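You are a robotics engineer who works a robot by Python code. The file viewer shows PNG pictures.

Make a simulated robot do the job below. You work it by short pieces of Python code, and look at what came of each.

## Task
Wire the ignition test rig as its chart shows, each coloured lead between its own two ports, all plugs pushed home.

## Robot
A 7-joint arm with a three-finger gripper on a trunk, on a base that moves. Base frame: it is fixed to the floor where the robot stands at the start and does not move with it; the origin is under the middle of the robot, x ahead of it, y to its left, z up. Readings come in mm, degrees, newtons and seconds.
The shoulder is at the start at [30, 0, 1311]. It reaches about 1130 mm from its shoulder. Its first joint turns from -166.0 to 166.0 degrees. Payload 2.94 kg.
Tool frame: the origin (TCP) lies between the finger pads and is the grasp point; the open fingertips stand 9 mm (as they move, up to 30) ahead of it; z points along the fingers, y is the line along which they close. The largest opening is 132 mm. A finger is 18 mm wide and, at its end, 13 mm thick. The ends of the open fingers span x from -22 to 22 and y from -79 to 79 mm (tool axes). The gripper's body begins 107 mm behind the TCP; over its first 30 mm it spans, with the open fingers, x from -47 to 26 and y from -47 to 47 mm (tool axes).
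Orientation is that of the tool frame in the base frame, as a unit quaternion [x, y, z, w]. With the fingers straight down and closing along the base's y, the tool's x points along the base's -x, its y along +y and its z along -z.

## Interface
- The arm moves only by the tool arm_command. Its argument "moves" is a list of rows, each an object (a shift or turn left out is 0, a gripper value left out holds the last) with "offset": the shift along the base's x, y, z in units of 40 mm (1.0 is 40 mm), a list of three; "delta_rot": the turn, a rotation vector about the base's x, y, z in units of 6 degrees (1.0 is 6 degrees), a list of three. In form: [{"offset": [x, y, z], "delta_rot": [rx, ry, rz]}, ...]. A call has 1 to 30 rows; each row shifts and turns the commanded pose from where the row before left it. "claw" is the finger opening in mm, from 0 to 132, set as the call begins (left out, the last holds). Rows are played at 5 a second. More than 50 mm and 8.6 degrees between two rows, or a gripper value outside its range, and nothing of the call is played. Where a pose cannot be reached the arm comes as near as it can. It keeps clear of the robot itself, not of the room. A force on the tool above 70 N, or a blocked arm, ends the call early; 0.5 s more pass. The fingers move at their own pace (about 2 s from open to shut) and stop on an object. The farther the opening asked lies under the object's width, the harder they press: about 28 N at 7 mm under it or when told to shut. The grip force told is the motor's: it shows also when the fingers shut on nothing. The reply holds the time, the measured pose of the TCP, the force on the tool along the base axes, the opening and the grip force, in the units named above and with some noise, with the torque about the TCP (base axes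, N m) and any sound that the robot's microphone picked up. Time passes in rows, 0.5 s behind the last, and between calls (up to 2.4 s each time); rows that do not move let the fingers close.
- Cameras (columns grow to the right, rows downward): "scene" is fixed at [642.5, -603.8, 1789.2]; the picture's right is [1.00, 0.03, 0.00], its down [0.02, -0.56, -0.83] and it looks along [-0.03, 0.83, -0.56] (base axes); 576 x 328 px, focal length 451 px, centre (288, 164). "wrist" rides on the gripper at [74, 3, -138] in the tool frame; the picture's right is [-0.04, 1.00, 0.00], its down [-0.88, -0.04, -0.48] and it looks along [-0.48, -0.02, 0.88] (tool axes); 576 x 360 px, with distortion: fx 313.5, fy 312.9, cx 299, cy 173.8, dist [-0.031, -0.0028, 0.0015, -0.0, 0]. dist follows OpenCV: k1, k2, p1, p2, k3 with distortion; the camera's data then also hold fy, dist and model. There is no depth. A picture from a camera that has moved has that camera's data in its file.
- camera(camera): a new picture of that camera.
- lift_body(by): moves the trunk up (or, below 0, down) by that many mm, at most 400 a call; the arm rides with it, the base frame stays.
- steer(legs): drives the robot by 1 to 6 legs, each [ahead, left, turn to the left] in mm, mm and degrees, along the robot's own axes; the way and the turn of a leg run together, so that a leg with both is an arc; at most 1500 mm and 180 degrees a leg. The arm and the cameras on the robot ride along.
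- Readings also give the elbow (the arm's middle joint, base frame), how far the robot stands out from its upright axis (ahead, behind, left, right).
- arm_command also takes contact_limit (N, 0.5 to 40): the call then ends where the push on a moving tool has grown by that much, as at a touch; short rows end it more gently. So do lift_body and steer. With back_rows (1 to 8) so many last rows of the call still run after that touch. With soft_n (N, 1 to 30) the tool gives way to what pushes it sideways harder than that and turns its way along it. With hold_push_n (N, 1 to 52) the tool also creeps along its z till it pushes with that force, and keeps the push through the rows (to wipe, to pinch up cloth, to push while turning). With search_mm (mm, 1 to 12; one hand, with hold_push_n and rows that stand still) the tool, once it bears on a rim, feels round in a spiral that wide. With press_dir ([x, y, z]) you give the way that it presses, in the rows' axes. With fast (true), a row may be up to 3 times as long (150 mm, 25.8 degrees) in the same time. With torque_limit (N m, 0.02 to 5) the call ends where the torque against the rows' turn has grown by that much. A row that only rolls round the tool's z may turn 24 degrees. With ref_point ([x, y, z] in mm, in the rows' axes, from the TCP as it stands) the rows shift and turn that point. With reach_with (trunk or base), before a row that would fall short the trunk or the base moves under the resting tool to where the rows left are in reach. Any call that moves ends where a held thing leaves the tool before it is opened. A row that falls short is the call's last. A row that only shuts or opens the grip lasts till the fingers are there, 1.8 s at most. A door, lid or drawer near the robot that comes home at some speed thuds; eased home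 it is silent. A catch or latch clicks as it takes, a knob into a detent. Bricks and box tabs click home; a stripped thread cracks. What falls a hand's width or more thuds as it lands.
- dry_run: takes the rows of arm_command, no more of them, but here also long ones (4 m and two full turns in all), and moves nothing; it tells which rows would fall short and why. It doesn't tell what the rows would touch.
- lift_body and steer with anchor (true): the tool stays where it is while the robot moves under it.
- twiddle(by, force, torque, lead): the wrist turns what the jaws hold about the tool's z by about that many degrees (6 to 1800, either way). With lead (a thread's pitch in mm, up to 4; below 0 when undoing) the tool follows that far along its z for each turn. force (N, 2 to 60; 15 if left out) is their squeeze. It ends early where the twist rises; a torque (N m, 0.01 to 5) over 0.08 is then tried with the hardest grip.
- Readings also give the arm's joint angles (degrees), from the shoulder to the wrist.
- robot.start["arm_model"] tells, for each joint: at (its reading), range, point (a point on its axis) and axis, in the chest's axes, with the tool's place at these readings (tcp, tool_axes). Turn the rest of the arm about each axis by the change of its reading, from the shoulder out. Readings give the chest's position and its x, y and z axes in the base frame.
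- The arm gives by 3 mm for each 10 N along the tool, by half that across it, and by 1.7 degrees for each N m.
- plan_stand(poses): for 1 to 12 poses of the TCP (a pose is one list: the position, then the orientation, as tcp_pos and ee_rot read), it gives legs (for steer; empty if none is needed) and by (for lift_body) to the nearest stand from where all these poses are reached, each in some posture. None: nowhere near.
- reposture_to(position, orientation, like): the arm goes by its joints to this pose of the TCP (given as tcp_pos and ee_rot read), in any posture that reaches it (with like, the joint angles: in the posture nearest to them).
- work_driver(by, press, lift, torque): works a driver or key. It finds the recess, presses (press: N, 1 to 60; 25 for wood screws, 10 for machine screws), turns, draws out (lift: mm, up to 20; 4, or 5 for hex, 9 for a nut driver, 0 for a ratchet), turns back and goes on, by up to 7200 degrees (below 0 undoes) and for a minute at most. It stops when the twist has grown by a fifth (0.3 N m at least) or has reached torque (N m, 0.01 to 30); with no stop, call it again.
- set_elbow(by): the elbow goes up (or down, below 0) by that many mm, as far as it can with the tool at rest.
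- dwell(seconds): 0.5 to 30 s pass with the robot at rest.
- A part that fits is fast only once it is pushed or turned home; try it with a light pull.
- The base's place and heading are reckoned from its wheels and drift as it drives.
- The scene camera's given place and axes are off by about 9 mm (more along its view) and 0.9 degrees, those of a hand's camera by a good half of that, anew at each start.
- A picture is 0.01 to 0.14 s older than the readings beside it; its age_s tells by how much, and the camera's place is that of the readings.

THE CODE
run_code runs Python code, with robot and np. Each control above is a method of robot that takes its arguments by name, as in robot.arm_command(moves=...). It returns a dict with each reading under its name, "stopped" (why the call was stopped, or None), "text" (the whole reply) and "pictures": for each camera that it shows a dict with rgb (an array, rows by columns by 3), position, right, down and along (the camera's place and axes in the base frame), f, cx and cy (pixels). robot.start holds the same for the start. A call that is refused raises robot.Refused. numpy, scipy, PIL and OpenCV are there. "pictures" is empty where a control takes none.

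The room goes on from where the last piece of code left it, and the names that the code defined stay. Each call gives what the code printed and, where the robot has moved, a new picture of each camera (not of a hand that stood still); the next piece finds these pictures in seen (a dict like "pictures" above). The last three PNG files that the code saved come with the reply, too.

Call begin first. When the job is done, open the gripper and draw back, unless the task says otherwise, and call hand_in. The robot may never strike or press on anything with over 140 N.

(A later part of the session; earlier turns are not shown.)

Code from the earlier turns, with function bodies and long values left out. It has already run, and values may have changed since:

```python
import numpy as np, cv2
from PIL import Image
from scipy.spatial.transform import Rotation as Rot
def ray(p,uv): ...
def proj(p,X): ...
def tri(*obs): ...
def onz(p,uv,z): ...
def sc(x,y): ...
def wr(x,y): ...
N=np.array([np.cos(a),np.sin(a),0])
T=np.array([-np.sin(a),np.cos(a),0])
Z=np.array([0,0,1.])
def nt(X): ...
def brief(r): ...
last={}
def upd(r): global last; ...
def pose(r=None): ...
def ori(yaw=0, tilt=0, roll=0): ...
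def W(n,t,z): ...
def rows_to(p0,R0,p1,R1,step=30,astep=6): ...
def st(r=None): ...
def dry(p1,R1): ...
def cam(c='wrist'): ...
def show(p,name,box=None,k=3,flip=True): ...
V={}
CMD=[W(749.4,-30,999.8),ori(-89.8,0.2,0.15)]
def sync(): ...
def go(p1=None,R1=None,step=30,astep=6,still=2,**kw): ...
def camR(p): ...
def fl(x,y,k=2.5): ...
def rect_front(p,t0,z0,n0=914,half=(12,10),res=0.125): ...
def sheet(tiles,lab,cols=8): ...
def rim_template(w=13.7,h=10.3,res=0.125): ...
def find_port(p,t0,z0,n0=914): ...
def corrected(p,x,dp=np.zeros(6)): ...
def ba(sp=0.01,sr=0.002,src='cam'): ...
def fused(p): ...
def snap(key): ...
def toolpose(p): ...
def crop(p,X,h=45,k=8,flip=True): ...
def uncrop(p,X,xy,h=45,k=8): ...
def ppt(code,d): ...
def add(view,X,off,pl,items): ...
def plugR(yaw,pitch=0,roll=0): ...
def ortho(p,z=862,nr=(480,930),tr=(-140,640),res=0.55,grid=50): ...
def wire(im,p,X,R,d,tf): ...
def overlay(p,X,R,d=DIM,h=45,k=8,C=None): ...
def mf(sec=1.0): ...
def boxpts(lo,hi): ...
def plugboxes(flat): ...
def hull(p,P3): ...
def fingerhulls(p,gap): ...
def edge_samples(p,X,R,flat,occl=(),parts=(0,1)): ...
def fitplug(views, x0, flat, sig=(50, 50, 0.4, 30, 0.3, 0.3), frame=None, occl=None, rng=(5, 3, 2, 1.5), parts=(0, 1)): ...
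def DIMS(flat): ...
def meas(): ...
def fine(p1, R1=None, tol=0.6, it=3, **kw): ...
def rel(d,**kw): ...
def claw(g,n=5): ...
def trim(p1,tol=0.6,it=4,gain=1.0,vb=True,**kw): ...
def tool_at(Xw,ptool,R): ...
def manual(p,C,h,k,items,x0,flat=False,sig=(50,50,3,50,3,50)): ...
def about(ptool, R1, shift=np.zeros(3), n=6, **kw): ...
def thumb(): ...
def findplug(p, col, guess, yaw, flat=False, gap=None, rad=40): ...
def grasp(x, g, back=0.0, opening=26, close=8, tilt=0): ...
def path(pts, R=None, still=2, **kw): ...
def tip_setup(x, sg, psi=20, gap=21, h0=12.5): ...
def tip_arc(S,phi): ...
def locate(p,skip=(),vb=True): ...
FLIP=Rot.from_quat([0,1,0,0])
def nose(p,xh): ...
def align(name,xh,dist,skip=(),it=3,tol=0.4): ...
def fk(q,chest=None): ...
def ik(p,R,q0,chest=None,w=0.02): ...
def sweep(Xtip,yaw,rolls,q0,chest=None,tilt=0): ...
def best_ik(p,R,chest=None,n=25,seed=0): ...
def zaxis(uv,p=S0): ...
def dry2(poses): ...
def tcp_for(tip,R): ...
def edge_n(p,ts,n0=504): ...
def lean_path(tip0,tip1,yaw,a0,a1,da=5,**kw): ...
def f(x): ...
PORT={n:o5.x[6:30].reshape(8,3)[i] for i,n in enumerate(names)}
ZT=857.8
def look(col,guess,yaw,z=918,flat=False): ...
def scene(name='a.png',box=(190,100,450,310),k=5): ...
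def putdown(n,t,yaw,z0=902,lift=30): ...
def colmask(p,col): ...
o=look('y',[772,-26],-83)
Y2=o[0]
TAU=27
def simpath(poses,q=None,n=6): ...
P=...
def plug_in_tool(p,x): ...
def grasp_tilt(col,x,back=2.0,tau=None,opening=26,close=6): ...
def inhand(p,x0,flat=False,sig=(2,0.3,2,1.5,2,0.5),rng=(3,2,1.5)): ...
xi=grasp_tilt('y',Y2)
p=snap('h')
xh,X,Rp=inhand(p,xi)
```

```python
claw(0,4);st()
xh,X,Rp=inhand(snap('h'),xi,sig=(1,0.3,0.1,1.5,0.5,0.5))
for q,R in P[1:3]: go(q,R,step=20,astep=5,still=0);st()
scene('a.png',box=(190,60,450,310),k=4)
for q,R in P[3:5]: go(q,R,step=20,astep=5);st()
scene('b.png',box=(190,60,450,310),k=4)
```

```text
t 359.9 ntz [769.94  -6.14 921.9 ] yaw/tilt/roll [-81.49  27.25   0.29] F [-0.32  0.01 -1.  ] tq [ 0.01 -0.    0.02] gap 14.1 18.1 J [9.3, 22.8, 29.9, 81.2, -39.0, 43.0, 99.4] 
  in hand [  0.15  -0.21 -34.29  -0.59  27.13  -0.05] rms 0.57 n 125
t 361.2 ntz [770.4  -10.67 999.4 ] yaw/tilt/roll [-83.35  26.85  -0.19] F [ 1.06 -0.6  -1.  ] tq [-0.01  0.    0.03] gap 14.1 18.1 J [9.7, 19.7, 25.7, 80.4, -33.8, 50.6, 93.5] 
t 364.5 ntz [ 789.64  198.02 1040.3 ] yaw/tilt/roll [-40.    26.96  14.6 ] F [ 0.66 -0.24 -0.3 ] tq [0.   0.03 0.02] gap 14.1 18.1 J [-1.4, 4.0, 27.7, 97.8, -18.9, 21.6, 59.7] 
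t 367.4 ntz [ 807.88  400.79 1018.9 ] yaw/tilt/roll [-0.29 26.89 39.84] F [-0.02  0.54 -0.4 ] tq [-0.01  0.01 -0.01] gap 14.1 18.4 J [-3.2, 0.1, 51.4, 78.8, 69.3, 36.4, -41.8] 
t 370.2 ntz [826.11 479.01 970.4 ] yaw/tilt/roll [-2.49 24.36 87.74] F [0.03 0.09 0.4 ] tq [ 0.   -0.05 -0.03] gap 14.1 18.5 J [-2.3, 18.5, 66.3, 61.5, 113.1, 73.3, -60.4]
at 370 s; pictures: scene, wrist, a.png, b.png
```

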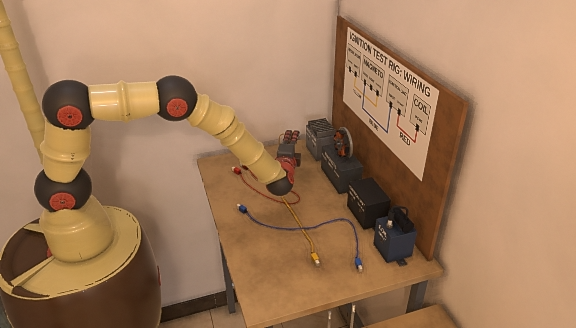

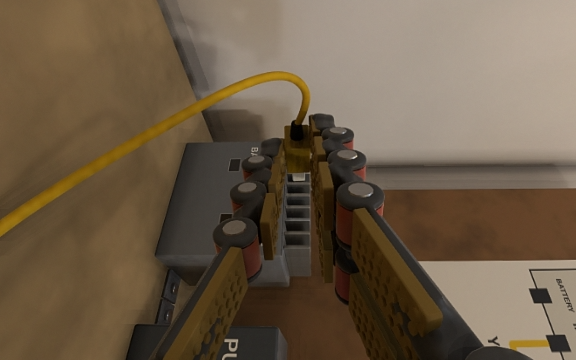

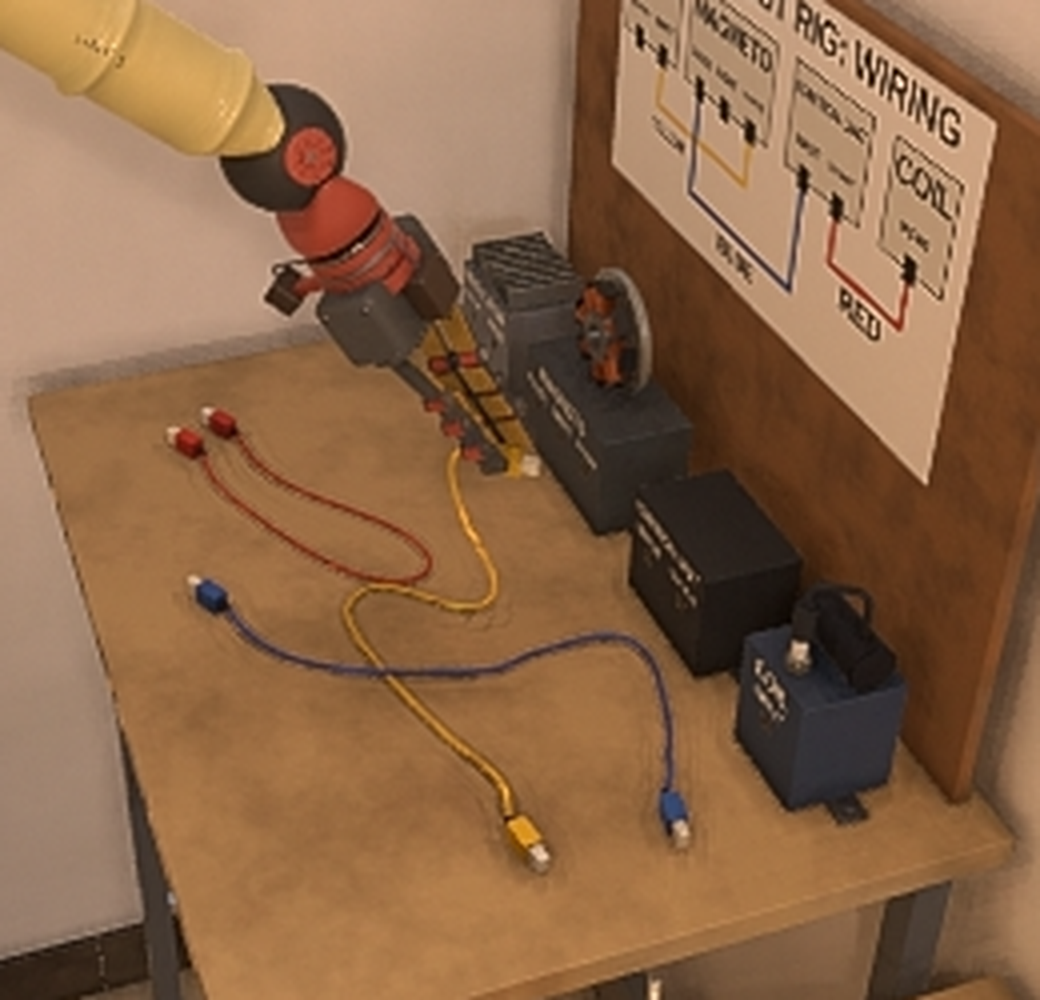

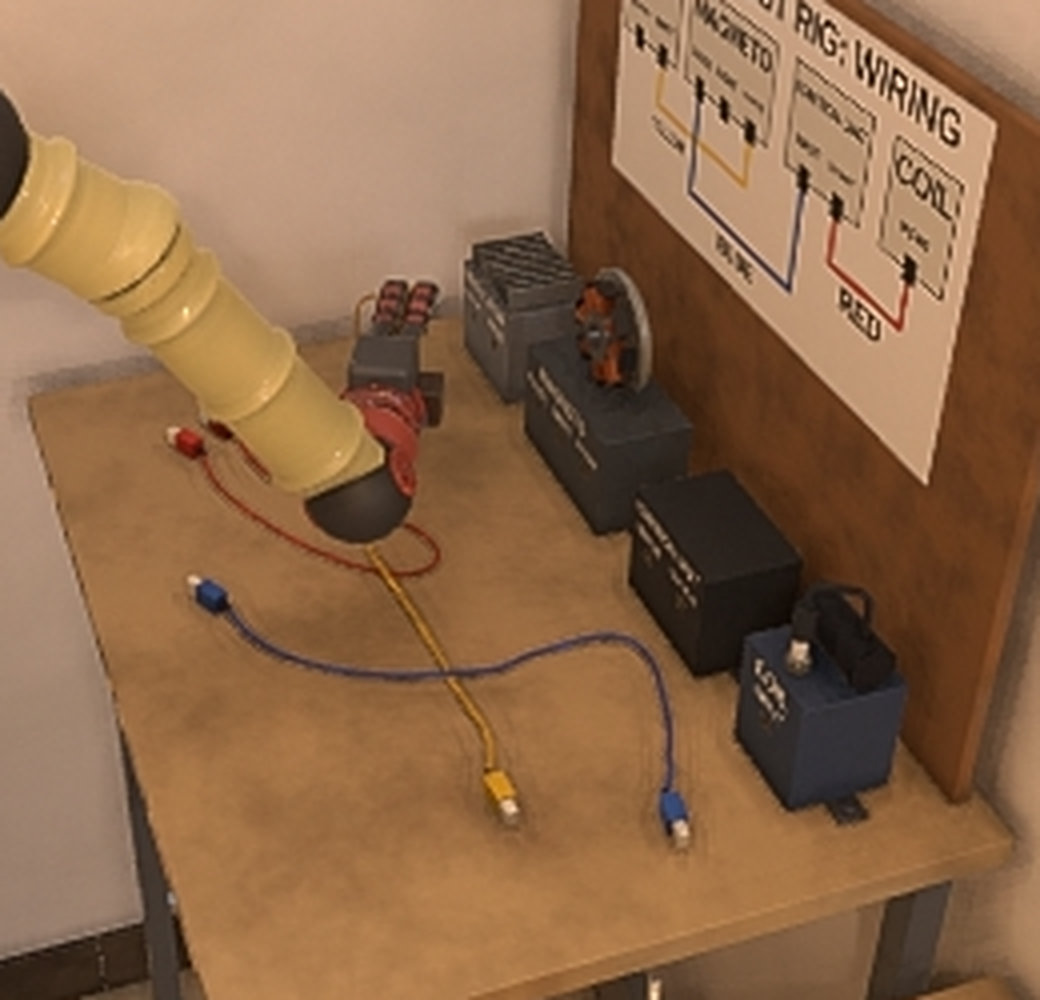

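```python
def tool_for_plug(xh,tipw,Rp):
    F=Rp*Rot.from_euler('ZYX',xh[3:],degrees=True).inv();R=F*FLIP.inv()
    return tipw-Rp.apply([25,0,0])-F.apply(xh[:3]),R
LEAN=88
xh=np.array([0.15,0,-34.3,-0.3,27.1,0])
q,R=tool_for_plug(xh,W(*PORT['rin'])-N*22,plugR(0,0,LEAN));print(nt(q))
go(q+Z*25,R,step=12);st()
r=go(q,R,step=3,contact_limit=3,still=3);st();print(mf())
p=snap('i1');pl=locate(p);print('nose',nt(nose(pl,xh))-PORT['rin'])
def rot90(im): return np.rot90(im,-1).copy()
Image.fromarray(crop(p,nose(p,xh),60,7)).save('a.png');scene('b.png',box=(220,110,380,240),k=7)
```

```text
[851.52 465.54 909.31]
t 372.0 ntz [848.9  465.93 933.6 ] yaw/tilt/roll [ 5.48 32.82 87.68] F [-0.12  0.26 -0.3 ] tq [-0.04  0.03 -0.01] gap 14.1 18.3 J [-1.1, 25.8, 64.8, 56.1, 112.4, 73.9, -61.0] 
t 374.6 ntz [847.27 465.26 909.8 ] yaw/tilt/roll [ 5.48 32.82 87.68] F [-0.25  0.2   0.4 ] tq [ 0.02 -0.03  0.02] gap 14.1 18.5 J [-1.1, 29.0, 64.8, 54.3, 112.8, 74.5, -62.4] 
[-0.13  0.    0.15]
  ports [('rin', 0.81)] corr [ 0.49 -0.91 -1.62]
nose [-24.02  -1.04  -1.17]
at 376 s; pictures: scene, wrist, a.png, b.png
```

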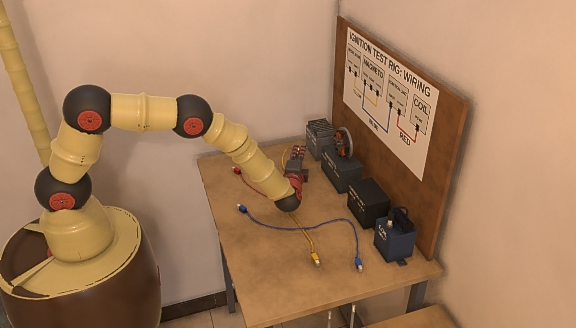

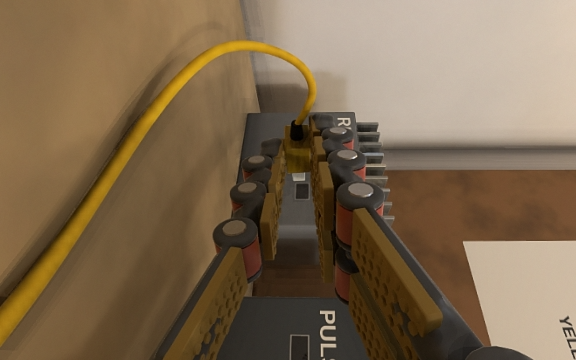

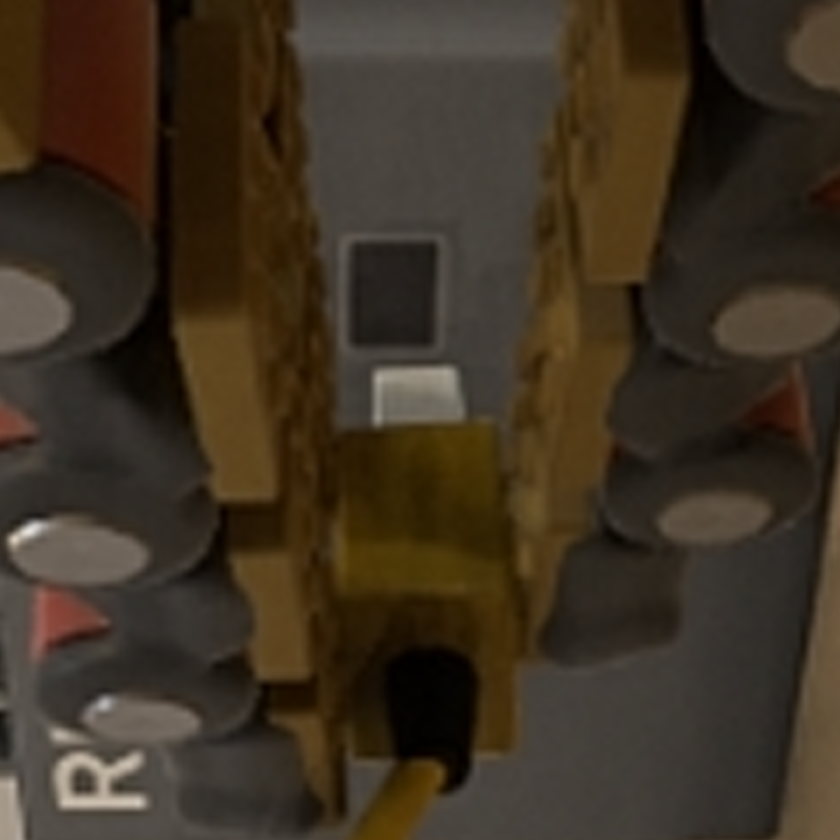

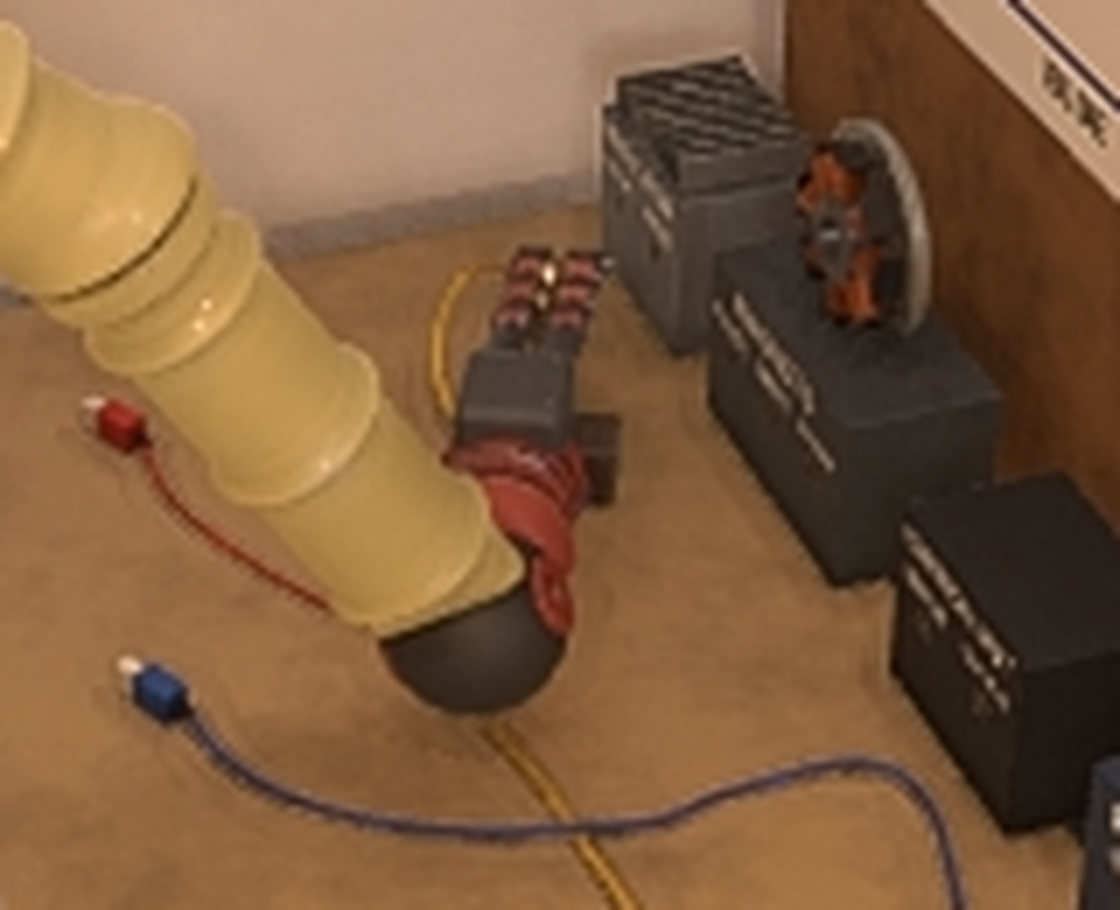

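```python
def port_off(p,name,xh,gap=14,vb=False):
    # where the port seems to be (on its front plane) in this picture's own frame, with plug and fingers masked
    c=PORT[name];res=0.125;im,uv=rect_front(p,c[1],c[2],c[0],half=(14,12),res=res)
    tp,R=toolpose(p);F=R*FLIP;X=tp+F.apply(xh[:3]);Rp=F*Rot.from_euler('ZYX',xh[3:],degrees=True)
    occ=np.zeros((360*4,576*4),np.uint8)
    for h in [hull(p,X+Rp.apply(boxpts(*b))) for b in plugboxes(False)]+fingerhulls(p,gap-1): cv2.fillConvexPoly(occ,np.round(h*4+1.5).astype(np.int32),1)
    occ=cv2.dilate(occ,np.ones((9,9),np.uint8))
    ok=(occ[np.clip((uv[...,1]*4+1.5).astype(int),0,1439),np.clip((uv[...,0]*4+1.5).astype(int),0,2303)]==0).astype(np.float32)
    g=cv2.cvtColor(im,cv2.COLOR_RGB2GRAY).astype(np.float32)
    xs=np.arange(-8.5,8.51,res);ys=np.arange(-6.75,6.76,res);Xg,Yg=np.meshgrid(xs,ys);d=np.maximum(abs(Xg)-6.85,abs(Yg)-5.15)
    Bs=[np.exp(-d**2/(2*0.45**2)),1/(1+np.exp(d/0.25)),np.ones_like(d)];band=(d>-2).astype(np.float32)
    cc=lambda a,b:cv2.matchTemplate(a.astype(np.float32),(b*band).astype(np.float32),cv2.TM_CCORR).astype(float)
    g=g-g[ok>0].mean()
    A=np.stack([np.stack([cc(ok,a*b) for b in Bs],-1) for a in Bs],-1)+1e-3*np.eye(3);b=np.stack([cc(g*ok,a) for a in Bs],-1);yy=cc(g*g*ok,Bs[2])
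    co=np.linalg.solve(A,b[...,None])[...,0];rs=yy-(co*b).sum(-1);tot=yy-b[...,2]**2/A[...,2,2];r2=(1-rs/(tot+1e-6))*(co[...,0]>0)
    j,i=np.unravel_index(r2.argmax(),r2.shape);dt=14-(i+len(xs)//2)*res;dz=12-(j+len(ys)//2)*res
    return W(c[0],c[1]+dt,c[2]+dz),r2.max()
def gapvec(name,xh,key='al'):
    p=snap(key);X,s_=port_off(p,name,xh);e=nt(X-nose(p,xh));print('  port-nose',e,'fit %.2f'%s_,'port shift',nt(X)-PORT[name]);return e,p
xh2,X,Rp=inhand(V['i1'],xh,sig=(1,0.5,0.1,1.5,0.5,0.5));xh=xh2
ims=[overlay(V['i1'],X,Rp,h=40,k=6,C=nose(V['i1'],xh))]
e,p=gapvec('rin',xh)
rel(W(e[0]-12,e[1],e[2]),step=4,still=3);e,p=gapvec('rin',xh);ims.append(crop(p,nose(p,xh),40,6))
rel(W(e[0]-5,e[1]*.8,e[2]*.8),step=3,still=3);e,p=gapvec('rin',xh);ims.append(crop(p,nose(p,xh),40,6))
Image.fromarray(np.hstack(ims)).save('a.png');st()
```

```text
in hand [  0.1   -0.03 -34.29  -0.98  27.12  -0.03] rms 0.53 n 126
  port-nose [24.65  1.58  1.55] fit 0.89 port shift [-0.    1.62  2.  ]
  port-nose [10.88  0.14  0.67] fit 0.72 port shift [-0.   2.5  1.5]
  port-nose [6.   0.39 0.02] fit 0.75 port shift [0.   2.75 1.88]
t 378.2 ntz [867.32 468.21 911.2 ] yaw/tilt/roll [ 5.48 32.82 87.68] F [-0.47  0.17 -0.2 ] tq [ 0.01 -0.01 -0.01] gap 14.1 18.5 J [-1.3, 31.6, 62.7, 51.9, 112.4, 73.6, -60.6]
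at 378 s; pictures: scene, wrist, a.png
```

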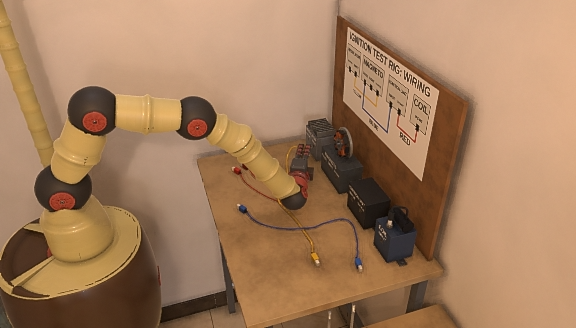

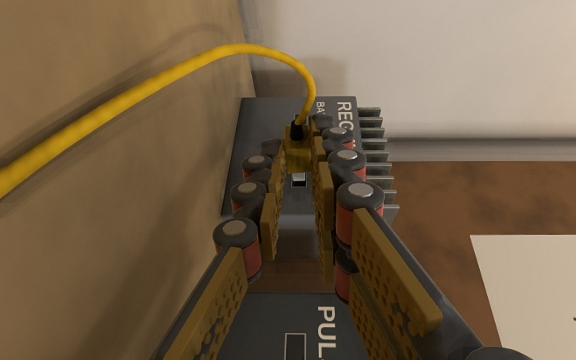

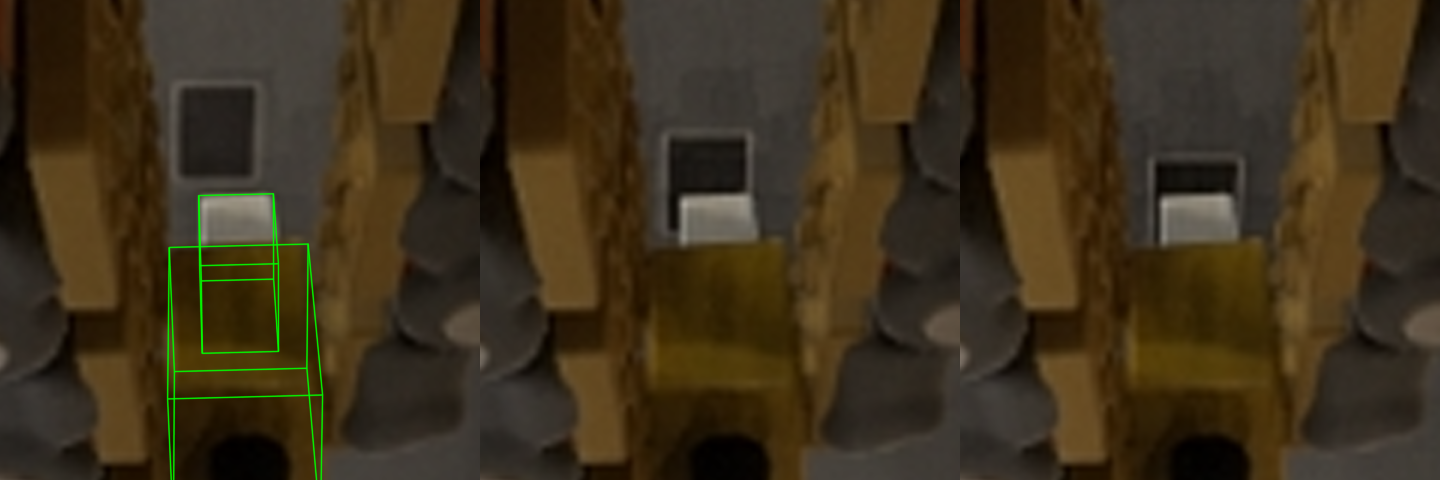

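```python
r=rel(N*10,step=0.8,contact_limit=3,still=2);st();print(mf())
e,p=gapvec('rin',xh)
Image.fromarray(crop(p,nose(p,xh),35,10)).save('a.png')
```

```text
t 381.4 ntz [878.49 468.16 910.5 ] yaw/tilt/roll [ 5.64 32.66 87.68] F [-1.6   1.44  2.1 ] tq [ 0.07 -0.05  0.05] gap 14.1 18.5 J [-1.2, 33.3, 61.5, 50.4, 111.9, 73.5, -59.6] 
[-1.48  0.99  2.33]
  port-nose [-3.97  0.77 -1.87] fit 0.59 port shift [ 0.   3.5 -0.5]
at 382 s; pictures: scene, wrist, a.png
```

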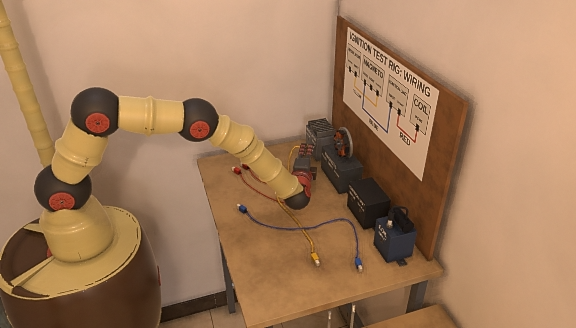

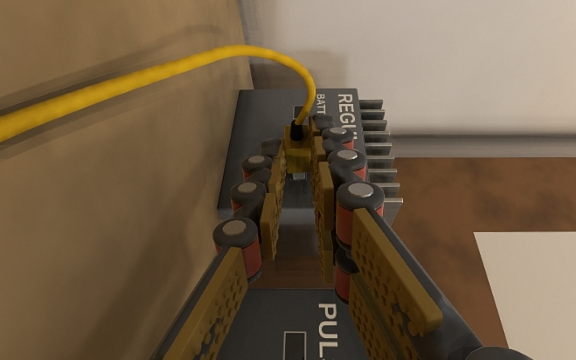

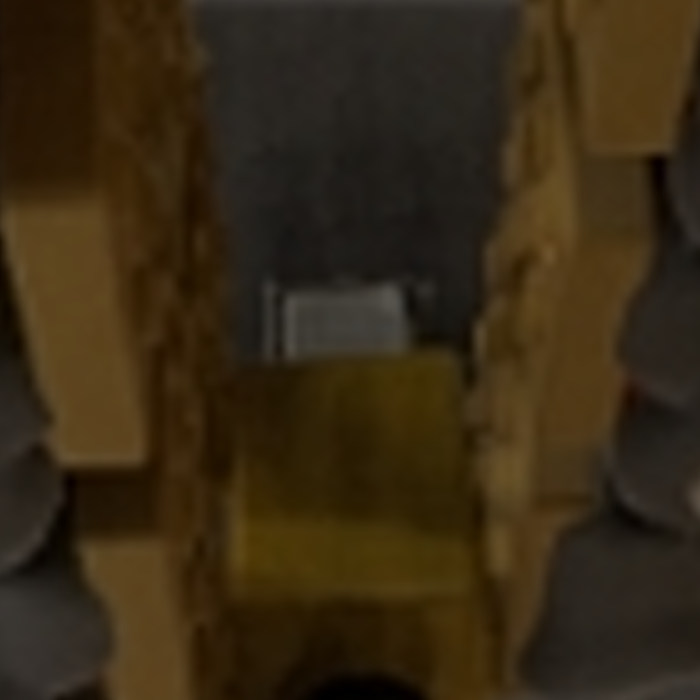

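```python
def sounds(r):
    for l in r['text'].split('\n'):
        if any(w in l for w in('sound','click','hear','thud','microphone')): print('  >>',l)
def push(nmax,step=0.8,flim=8,c=0.15,F=None):
    F=mf(0.5) if F is None else F
    for i in range(nmax):
        d=W(step,np.clip(c*F[1],-.5,.5)*(abs(F[1])>0.6),np.clip(c*F[2],-.5,.5)*(abs(F[2])>0.6))
        r=rel(d,still=3);sounds(r);F=nt(np.array(r['mean force']))
        print('  cmd',nt(CMD[0]),'at',nt(pose()[0]),'F',F,'tq',nt(np.array(r['torque'])))
        if -F[0]>flim: break
    return F
F=push(9)
p=snap('i2');print(nt(nose(p,xh))-PORT['rin']);Image.fromarray(crop(p,nose(p,xh),35,10)).save('a.png')
```

```text
cmd [880.85 467.44 911.79] at [877.44 468.22 912.1 ] F [-2.45 -0.43  0.02] tq [0.02 0.   0.06]
  cmd [881.65 467.44 911.79] at [878.74 468.27 911.5 ] F [-4.96 -1.14  3.23] tq [ 0.14 -0.09  0.09]
  cmd [882.45 467.27 912.28] at [880.49 467.52 911.3 ] F [-5.11 -1.34  3.33] tq [ 0.11 -0.11  0.08]
  cmd [883.25 467.07 912.78] at [880.81 467.51 911.5 ] F [-5.21 -1.08  1.31] tq [ 0.03 -0.04  0.09]
  cmd [884.05 466.91 912.97] at [880.57 468.03 910.8 ] F [-6.09  0.5   1.33] tq [ 0.04 -0.    0.21]
  cmd [884.85 466.91 913.17] at [879.85 469.25 911.2 ] F [-6.44  0.07  1.19] tq [ 0.04 -0.08  0.23]
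  cmd [885.65 466.91 913.35] at [883.05 467.54 912.  ] F [-6.59  1.34  1.09] tq [ 0.04 -0.08  0.22]
  cmd [886.45 467.11 913.51] at [883.05 467.54 912.1 ] F [-6.43  1.45 -0.42] tq [ 0.04 -0.01  0.2 ]
  cmd [887.25 467.32 913.51] at [883.18 467.6  912.2 ] F [-9.96  0.09 -1.57] tq [ 0.05 -0.02  0.18]
[9.13 2.41 2.32]
at 391 s; pictures: scene, wrist, a.png
```

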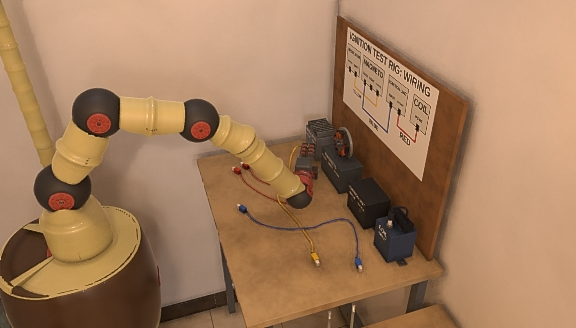

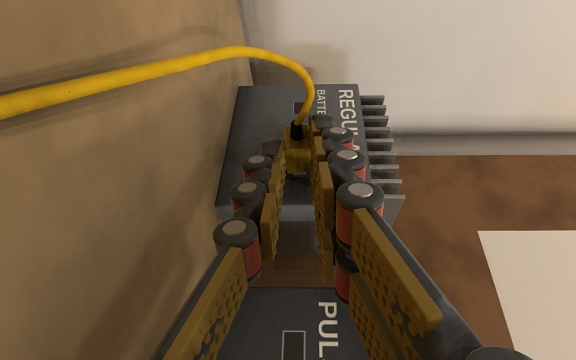

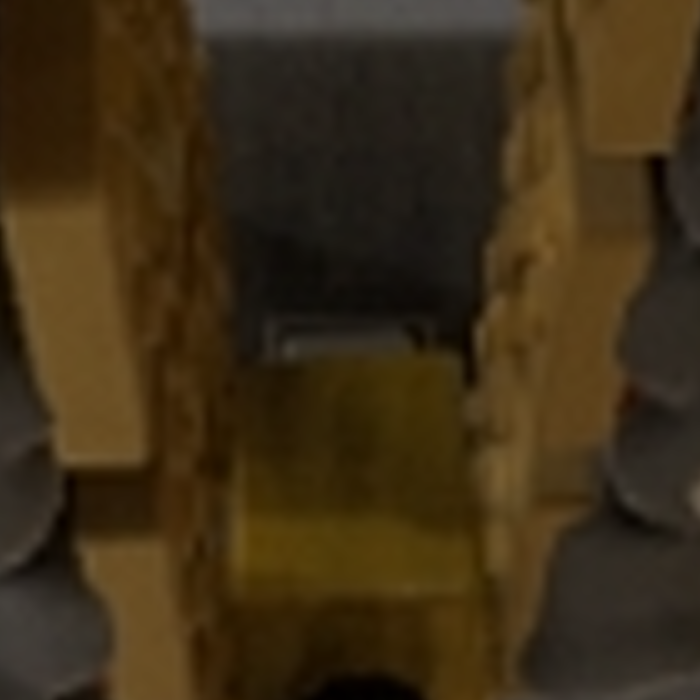

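```python
rel(-N*2.5,still=3);print(mf(0.5))
claw(23,5);st();ims=[crop(snap('j0'),W(*PORT['rin'])-N*15,45,6)]
rel(-N*8,step=3);rel(T*12,step=3,contact_limit=3);st();ims.append(crop(snap('j1'),W(*PORT['rin'])-N*15,45,6))
Image.fromarray(np.hstack(ims)).save('a.png')
p=V['j1'];x0=np.r_[PORT['rin']+[-18,2.5,2],0,0,90]
o=fitplug([p],x0,False,(3,3,3,2,2,1),occl=[],rng=(3,2,1.5));print(o[:3],plug_in_tool(p,o[0]))
```

```text
[-2.72 -1.18 -3.37]
t 394.4 ntz [882.8  468.59 912.5 ] yaw/tilt/roll [-2.88 24.22 87.49] F [-1.53  0.77 -0.4 ] tq [ 0.02 -0.05  0.03] gap 23.3 0.1 J [-1.4, 33.6, 60.9, 50.2, 111.7, 72.7, -58.7] 
t 397.3 ntz [875.18 480.88 913.2 ] yaw/tilt/roll [ 7.32 34.41 87.64] F [-0.66 -0.93 -0.2 ] tq [0.01 0.03 0.  ] gap 23.3 0.0 J [-2.5, 32.5, 61.8, 51.0, 113.2, 72.8, -60.1] 
(array([898.51, 500.48, 909.77,   4.22,   0.13,  89.02]), np.float64(0.5691832041402443), 116) [ 12.42  -2.68 -27.88  -0.32  31.35   1.18]
at 397 s; pictures: scene, wrist, a.png
```

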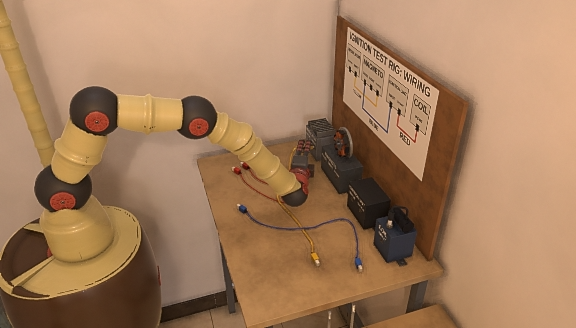

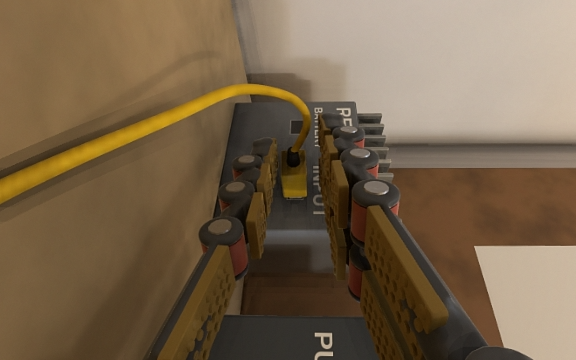

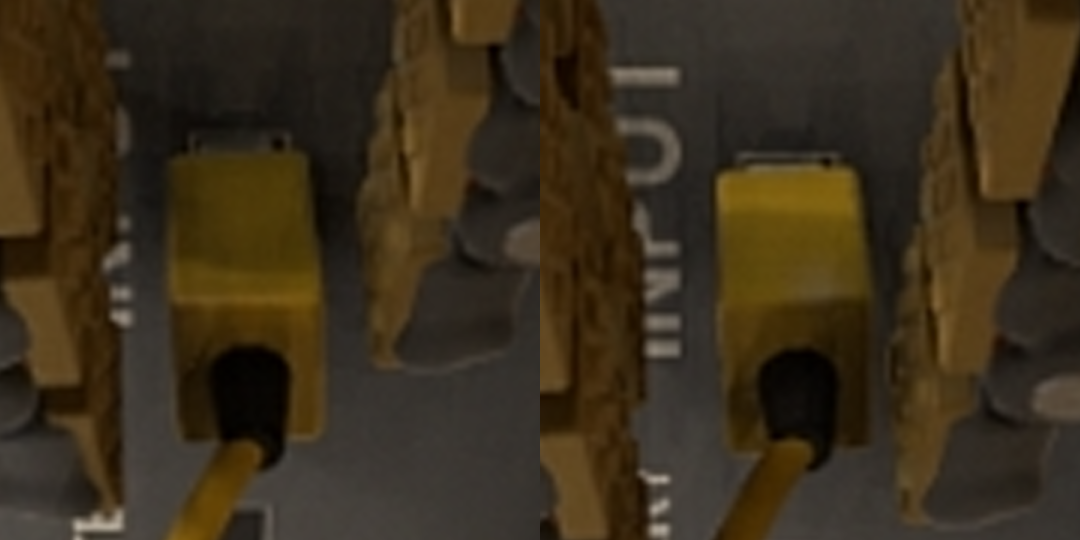

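```python
def plug_y(name,depth=7,sg=1):
    p=snap('j1');x0=np.r_[PORT[name]+[depth-25,2.5,2],0,0,90*sg]
    o=fitplug([p],x0,False,(3,3,3,2,2,1),occl=[],rng=(4,2,1.5));xi=plug_in_tool(p,o[0]);print('  plug in tool',xi,'rms %.2f'%o[1]);return xi
rel(-Z*2.5,step=1.5,still=3,contact_limit=3);xi=plug_y('rin')
if abs(xi[1])>0.5: rel(Z*xi[1]*0.8,step=1.5,still=3)
claw(6,6);st();F=mf(0.5);print(F)
F=push(14,flim=16,F=F)
p=snap('i3');Image.fromarray(crop(p,W(*PORT['rin'])-N*12,40,9)).save('a.png')
```

```text
plug in tool [ 10.72  -0.38 -25.78  -0.85  34.33  -0.26] rms 0.49
t 400.5 ntz [876.26 481.23 911.2 ] yaw/tilt/roll [ 5.41 32.5  87.5 ] F [ 0.36  0.4  -0.4 ] tq [-0.01 -0.01  0.05] gap 13.9 17.1 J [-2.5, 33.0, 61.7, 50.8, 113.1, 72.7, -60.1] 
[-0.28  0.49 -0.13]
  cmd [877.55 479.32 911.01] at [876.26 481.23 911.2 ] F [-0.53  0.52 -0.1 ] tq [-0.04 -0.01  0.02]
  cmd [878.35 479.32 911.01] at [876.26 481.23 911.3 ] F [-2.35  0.29 -0.03] tq [-0.04  0.09  0.04]
  cmd [879.15 479.32 911.01] at [876.66 480.87 911.3 ] F [-5.34  2.37 -0.03] tq [-0.02  0.07  0.25]
  cmd [879.95 479.68 911.01] at [876.59 481.53 910.4 ] F [-6.85  2.02  0.81] tq [ 0.05 -0.04  0.17]
  cmd [880.75 479.98 911.14] at [876.97 481.71 910.5 ] F [-7.97 -0.09  0.15] tq [-0.02  0.04  0.14]
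  cmd [881.55 479.98 911.14] at [877.2  481.74 910.3 ] F [-8.91 -0.85  1.62] tq [ 0.   -0.04  0.12]
  cmd [882.35 479.86 911.38] at [879.27 481.29 910.1 ] F [-10.93   1.95   3.  ] tq [ 0.03 -0.13  0.23]
  cmd [883.15 480.15 911.83] at [879.4  481.35 910.2 ] F [-11.7    0.5    2.18] tq [ 0.04 -0.08  0.21]
  cmd [883.95 480.15 912.16] at [878.96 480.45 910.6 ] F [-9.28  0.86 -0.5 ] tq [-0.02  0.02  0.16]
  >> heard: snap
  cmd [884.75 480.28 912.16] at [880.15 481.08 910.6 ] F [-9.5   0.27  0.57] tq [ 0.02 -0.01  0.15]
  cmd [885.55 480.28 912.16] at [883.19 480.06 911.  ] F [-9.42  0.08 -0.37] tq [-0.02 -0.02  0.14]
  cmd [886.35 480.28 912.16] at [883.19 480.06 911.  ] F [-9.14  0.33 -1.17] tq [-0.05  0.04  0.13]
  cmd [887.15 480.28 911.98] at [882.16 481.61 911.9 ] F [-10.76  -1.04  -0.82] tq [-0.01 -0.01  0.11]
  cmd [887.95 480.12 911.86] at [882.23 481.8  911.9 ] F [-10.26  -0.97  -0.84] tq [-0.01  0.03  0.09]
at 414 s; pictures: scene, wrist, a.png
```

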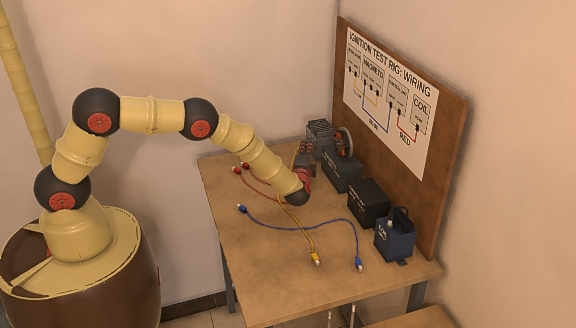

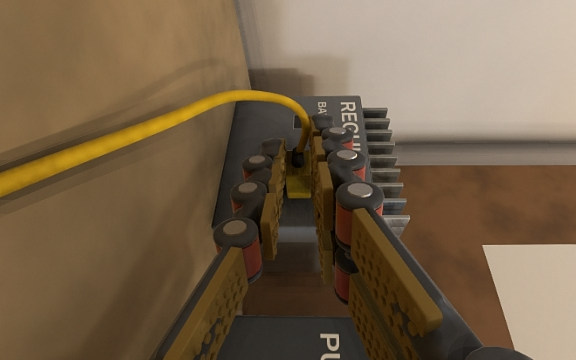

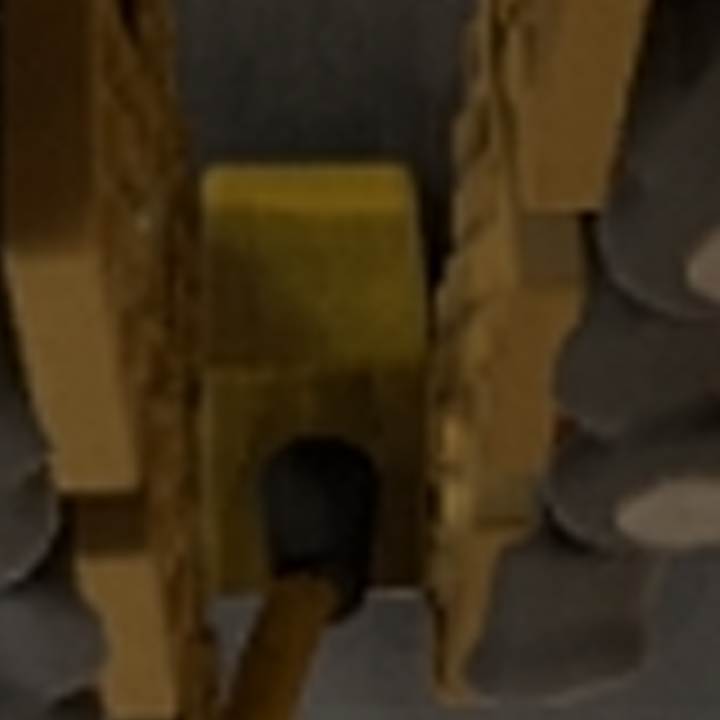

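```python
F=push(5,flim=15,F=F)
rel(-N*4.5,still=3);print(mf(0.5))
claw(24,5);rel(-N*3-T*25,step=6);p=snap('s1')
R2=ori(0,8,84)
go(W(850,440,925),ori(0,TAU,86),step=10);p2=snap('s2')
Image.fromarray(np.hstack([crop(q_,W(*PORT['rin'])-N*12,40,8) for q_ in(p,p2)])).save('a.png');st()
```

```text
cmd [888.75 479.98 911.73] at [882.51 481.7  911.8 ] F [-15.22  -0.1   -0.65] tq [ 0.02 -0.01  0.27]
[-2.4   0.85 -2.67]
t 420.8 ntz [850.5  439.88 924.9 ] yaw/tilt/roll [-1.56 25.38 85.89] F [-0.67 -0.07 -0.6 ] tq [-0.   -0.01 -0.01] gap 24.1 0.0 J [1.3, 26.7, 63.8, 56.2, 108.9, 73.8, -60.5]
at 421 s; pictures: scene, wrist, a.png
```

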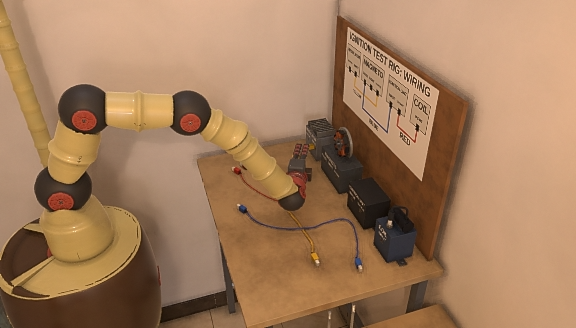

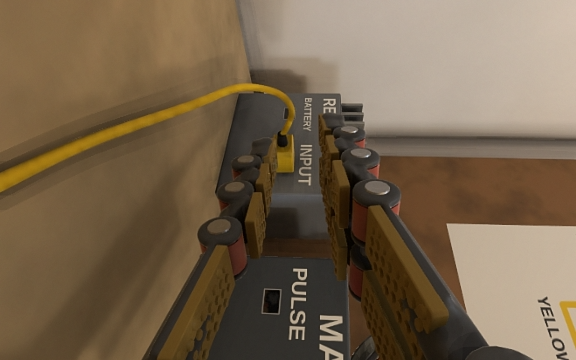

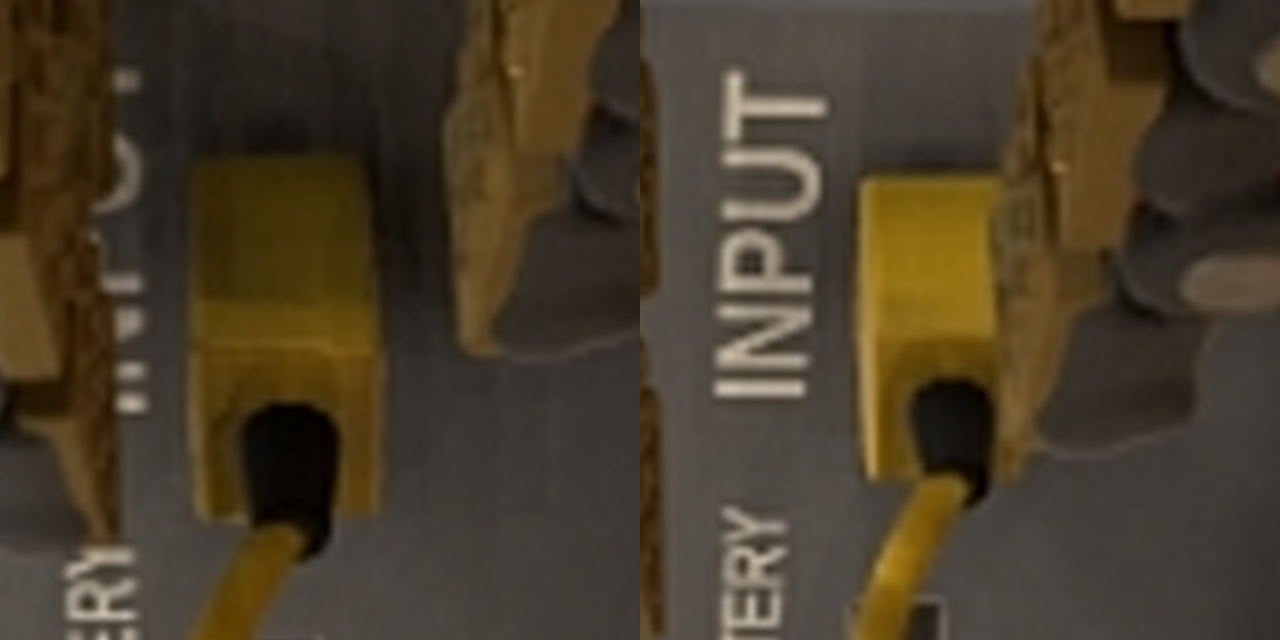

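```python
def upright_from_level(t,sg=1):
    go(W(815,t-sg*50,990),ori(0,TAU,80*sg),step=20,astep=5,still=0)
    go(W(790,t-sg*70,1040),ori(0,12,40*sg),step=20,astep=5,still=0)
    go(W(780,t-sg*70,1050),ori(0,0,0),step=20,astep=5);st()
upright_from_level(496)
def topcheck(name,yaw=90,z=1015,key='top'):
    c=PORT[name];go(W(840,c[1],1060),ori(yaw,0),claw=44,still=0);go(W(903,c[1]+np.sign(yaw)*35,z),ori(yaw,0),step=15,still=3);p=snap(key+name)
    ns=np.arange(c[0]+12,c[0]-48,-0.1);ts=np.arange(c[1]+25,c[1]-25,-0.1);TT,NN=np.meshgrid(ts,ns)
    uv=proj(p,NN.reshape(-1,1)*N+TT.reshape(-1,1)*T+(c[2]+7)*Z).astype(np.float32).reshape(*TT.shape,2)
    im=cv2.remap(p['rgb'],uv[...,0],uv[...,1],cv2.INTER_CUBIC);print(nt(p['position']))
    for k_ in range(0,40,5): cv2.line(im,(0,120+k_*10),(25,120+k_*10),(255,255,255),1)
    return im
Image.fromarray(topcheck('rin')).resize((750,900)).save('a.png')
```

```text
t 426.9 ntz [ 780.26  426.51 1050.4 ] yaw/tilt/roll [-0.05  0.15 -0.49] F [-0.38  0.14 -0.8 ] tq [-0.01  0.01  0.01] gap 24.1 0.0 J [-18.6, 18.6, 30.0, 63.6, -0.4, 67.4, 17.5] 
[ 901.13  458.69 1149.8 ]
at 433 s; pictures: scene, wrist, a.png
```

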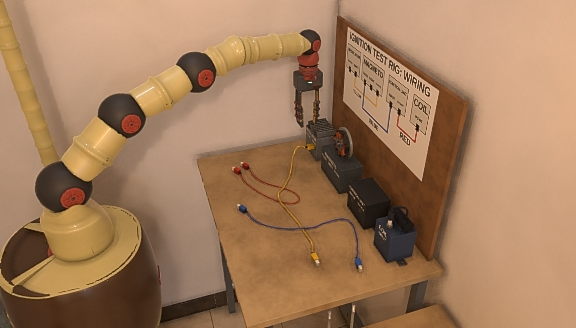

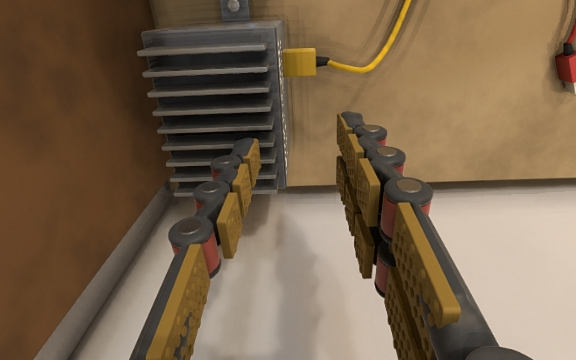

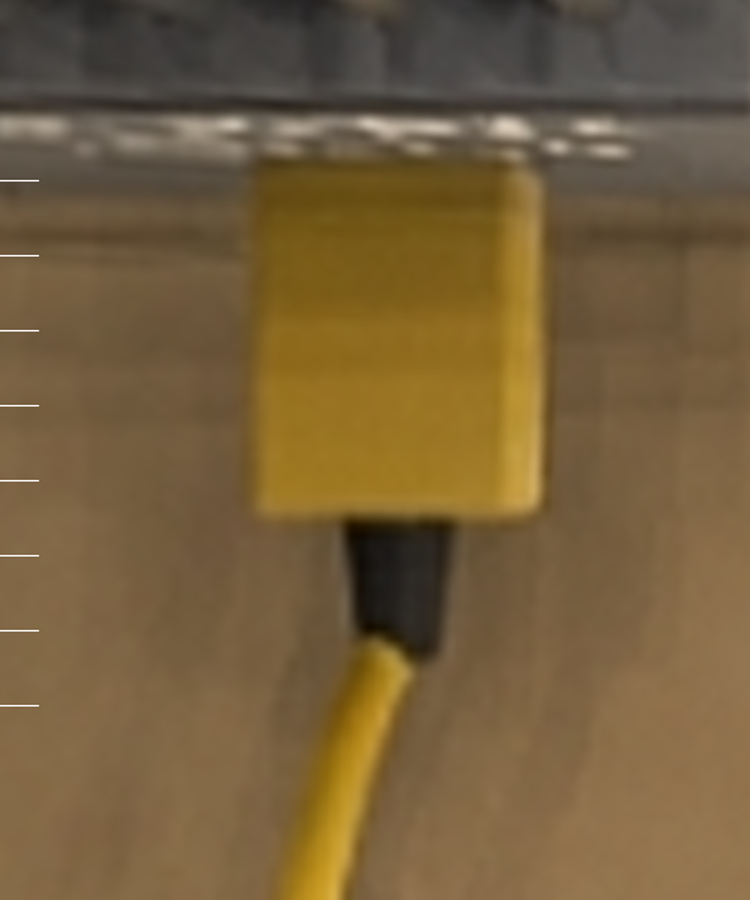

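```python
go(W(820,480,1060),ori(90,0),still=0)
go(W(640,320,1000),ori(120,0),still=0)
o=look('b',[597,285],122);B1=o[0]
xi=grasp_tilt('b',B1)
rel(Z*25,step=8);st();p=snap('h');xh,X,Rp=inhand(p,xi,sig=(1,0.3,0.1,1.5,0.5,0.5))
Image.fromarray(np.hstack([crop(p,X,45,7),overlay(p,X,Rp,h=45,k=7)])).save('a.png')
P=[(W(630,280,1010),ori(115,TAU)),(W(730,290,1040),ori(55,TAU,0)),(W(800,320,1020),ori(10,TAU,40)),(W(835,365,970),ori(0,TAU,88))]
simpath(P);dry2(P)
```

```text
plug [596.58 285.66 865.8  117.14   0.    -0.  ] rms 0.20 n 139 iou 0.75 d 2
  refit [596.27 286.82 865.8  116.82   0.    -0.  ] 0.21845299180584346 127
STOPPED stopped in row 7: the force on the tool changed by as much as was asked; the commanded pose now lies on the row's line, as far along as the tool got
  touch at 2.3249505348545654
  before closing [ -0.18  -1.84 -34.73  -0.3   26.86   0.06] 0.20934702383900683 122
t 448.9 ntz [601.51 272.56 897.8 ] yaw/tilt/roll [117.08  26.88  -0.17] F [-0.23  0.83  0.5 ] tq [ 0.01 -0.03  0.02] gap 14.1 19.9 J [5.9, 6.8, 45.6, 89.5, 26.8, 56.6, -142.8] 
t 450.2 ntz [601.63 274.33 921.4 ] yaw/tilt/roll [117.07  26.78  -0.21] F [ 0.15 -0.16 -1.2 ] tq [ 0.03 -0.03  0.  ] gap 14.1 19.4 J [5.7, 5.0, 44.3, 90.2, 26.1, 58.8, -141.5] 
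  in hand [  0.22  -0.18 -34.74  -0.35  26.78  -0.36] rms 0.29 n 126
[   5.   11.   25.   95.   25.   66. -135.] err 0.0 minJ6 59 wrist [ 681.  170. 1249.] elbow [ 345.  204. 1490.]
[  3.   7.  24.  98.  35.  42. -84.] err 0.0 minJ6 42 wrist [ 660.  190. 1279.] elbow [ 314.  213. 1506.]
[  7.  18.  25.  92.  66.  49. -55.] err 0.0 minJ6 44 wrist [ 707.  148. 1203.] elbow [ 386.  191. 1463.]
[  9.  40.  27.  87. 105.  81. -66.] err 0.0 minJ6 53 wrist [713. 126. 978.] elbow [ 500.  163. 1332.]
every row is in reach
at 450 s; pictures: scene, wrist, a.png
```

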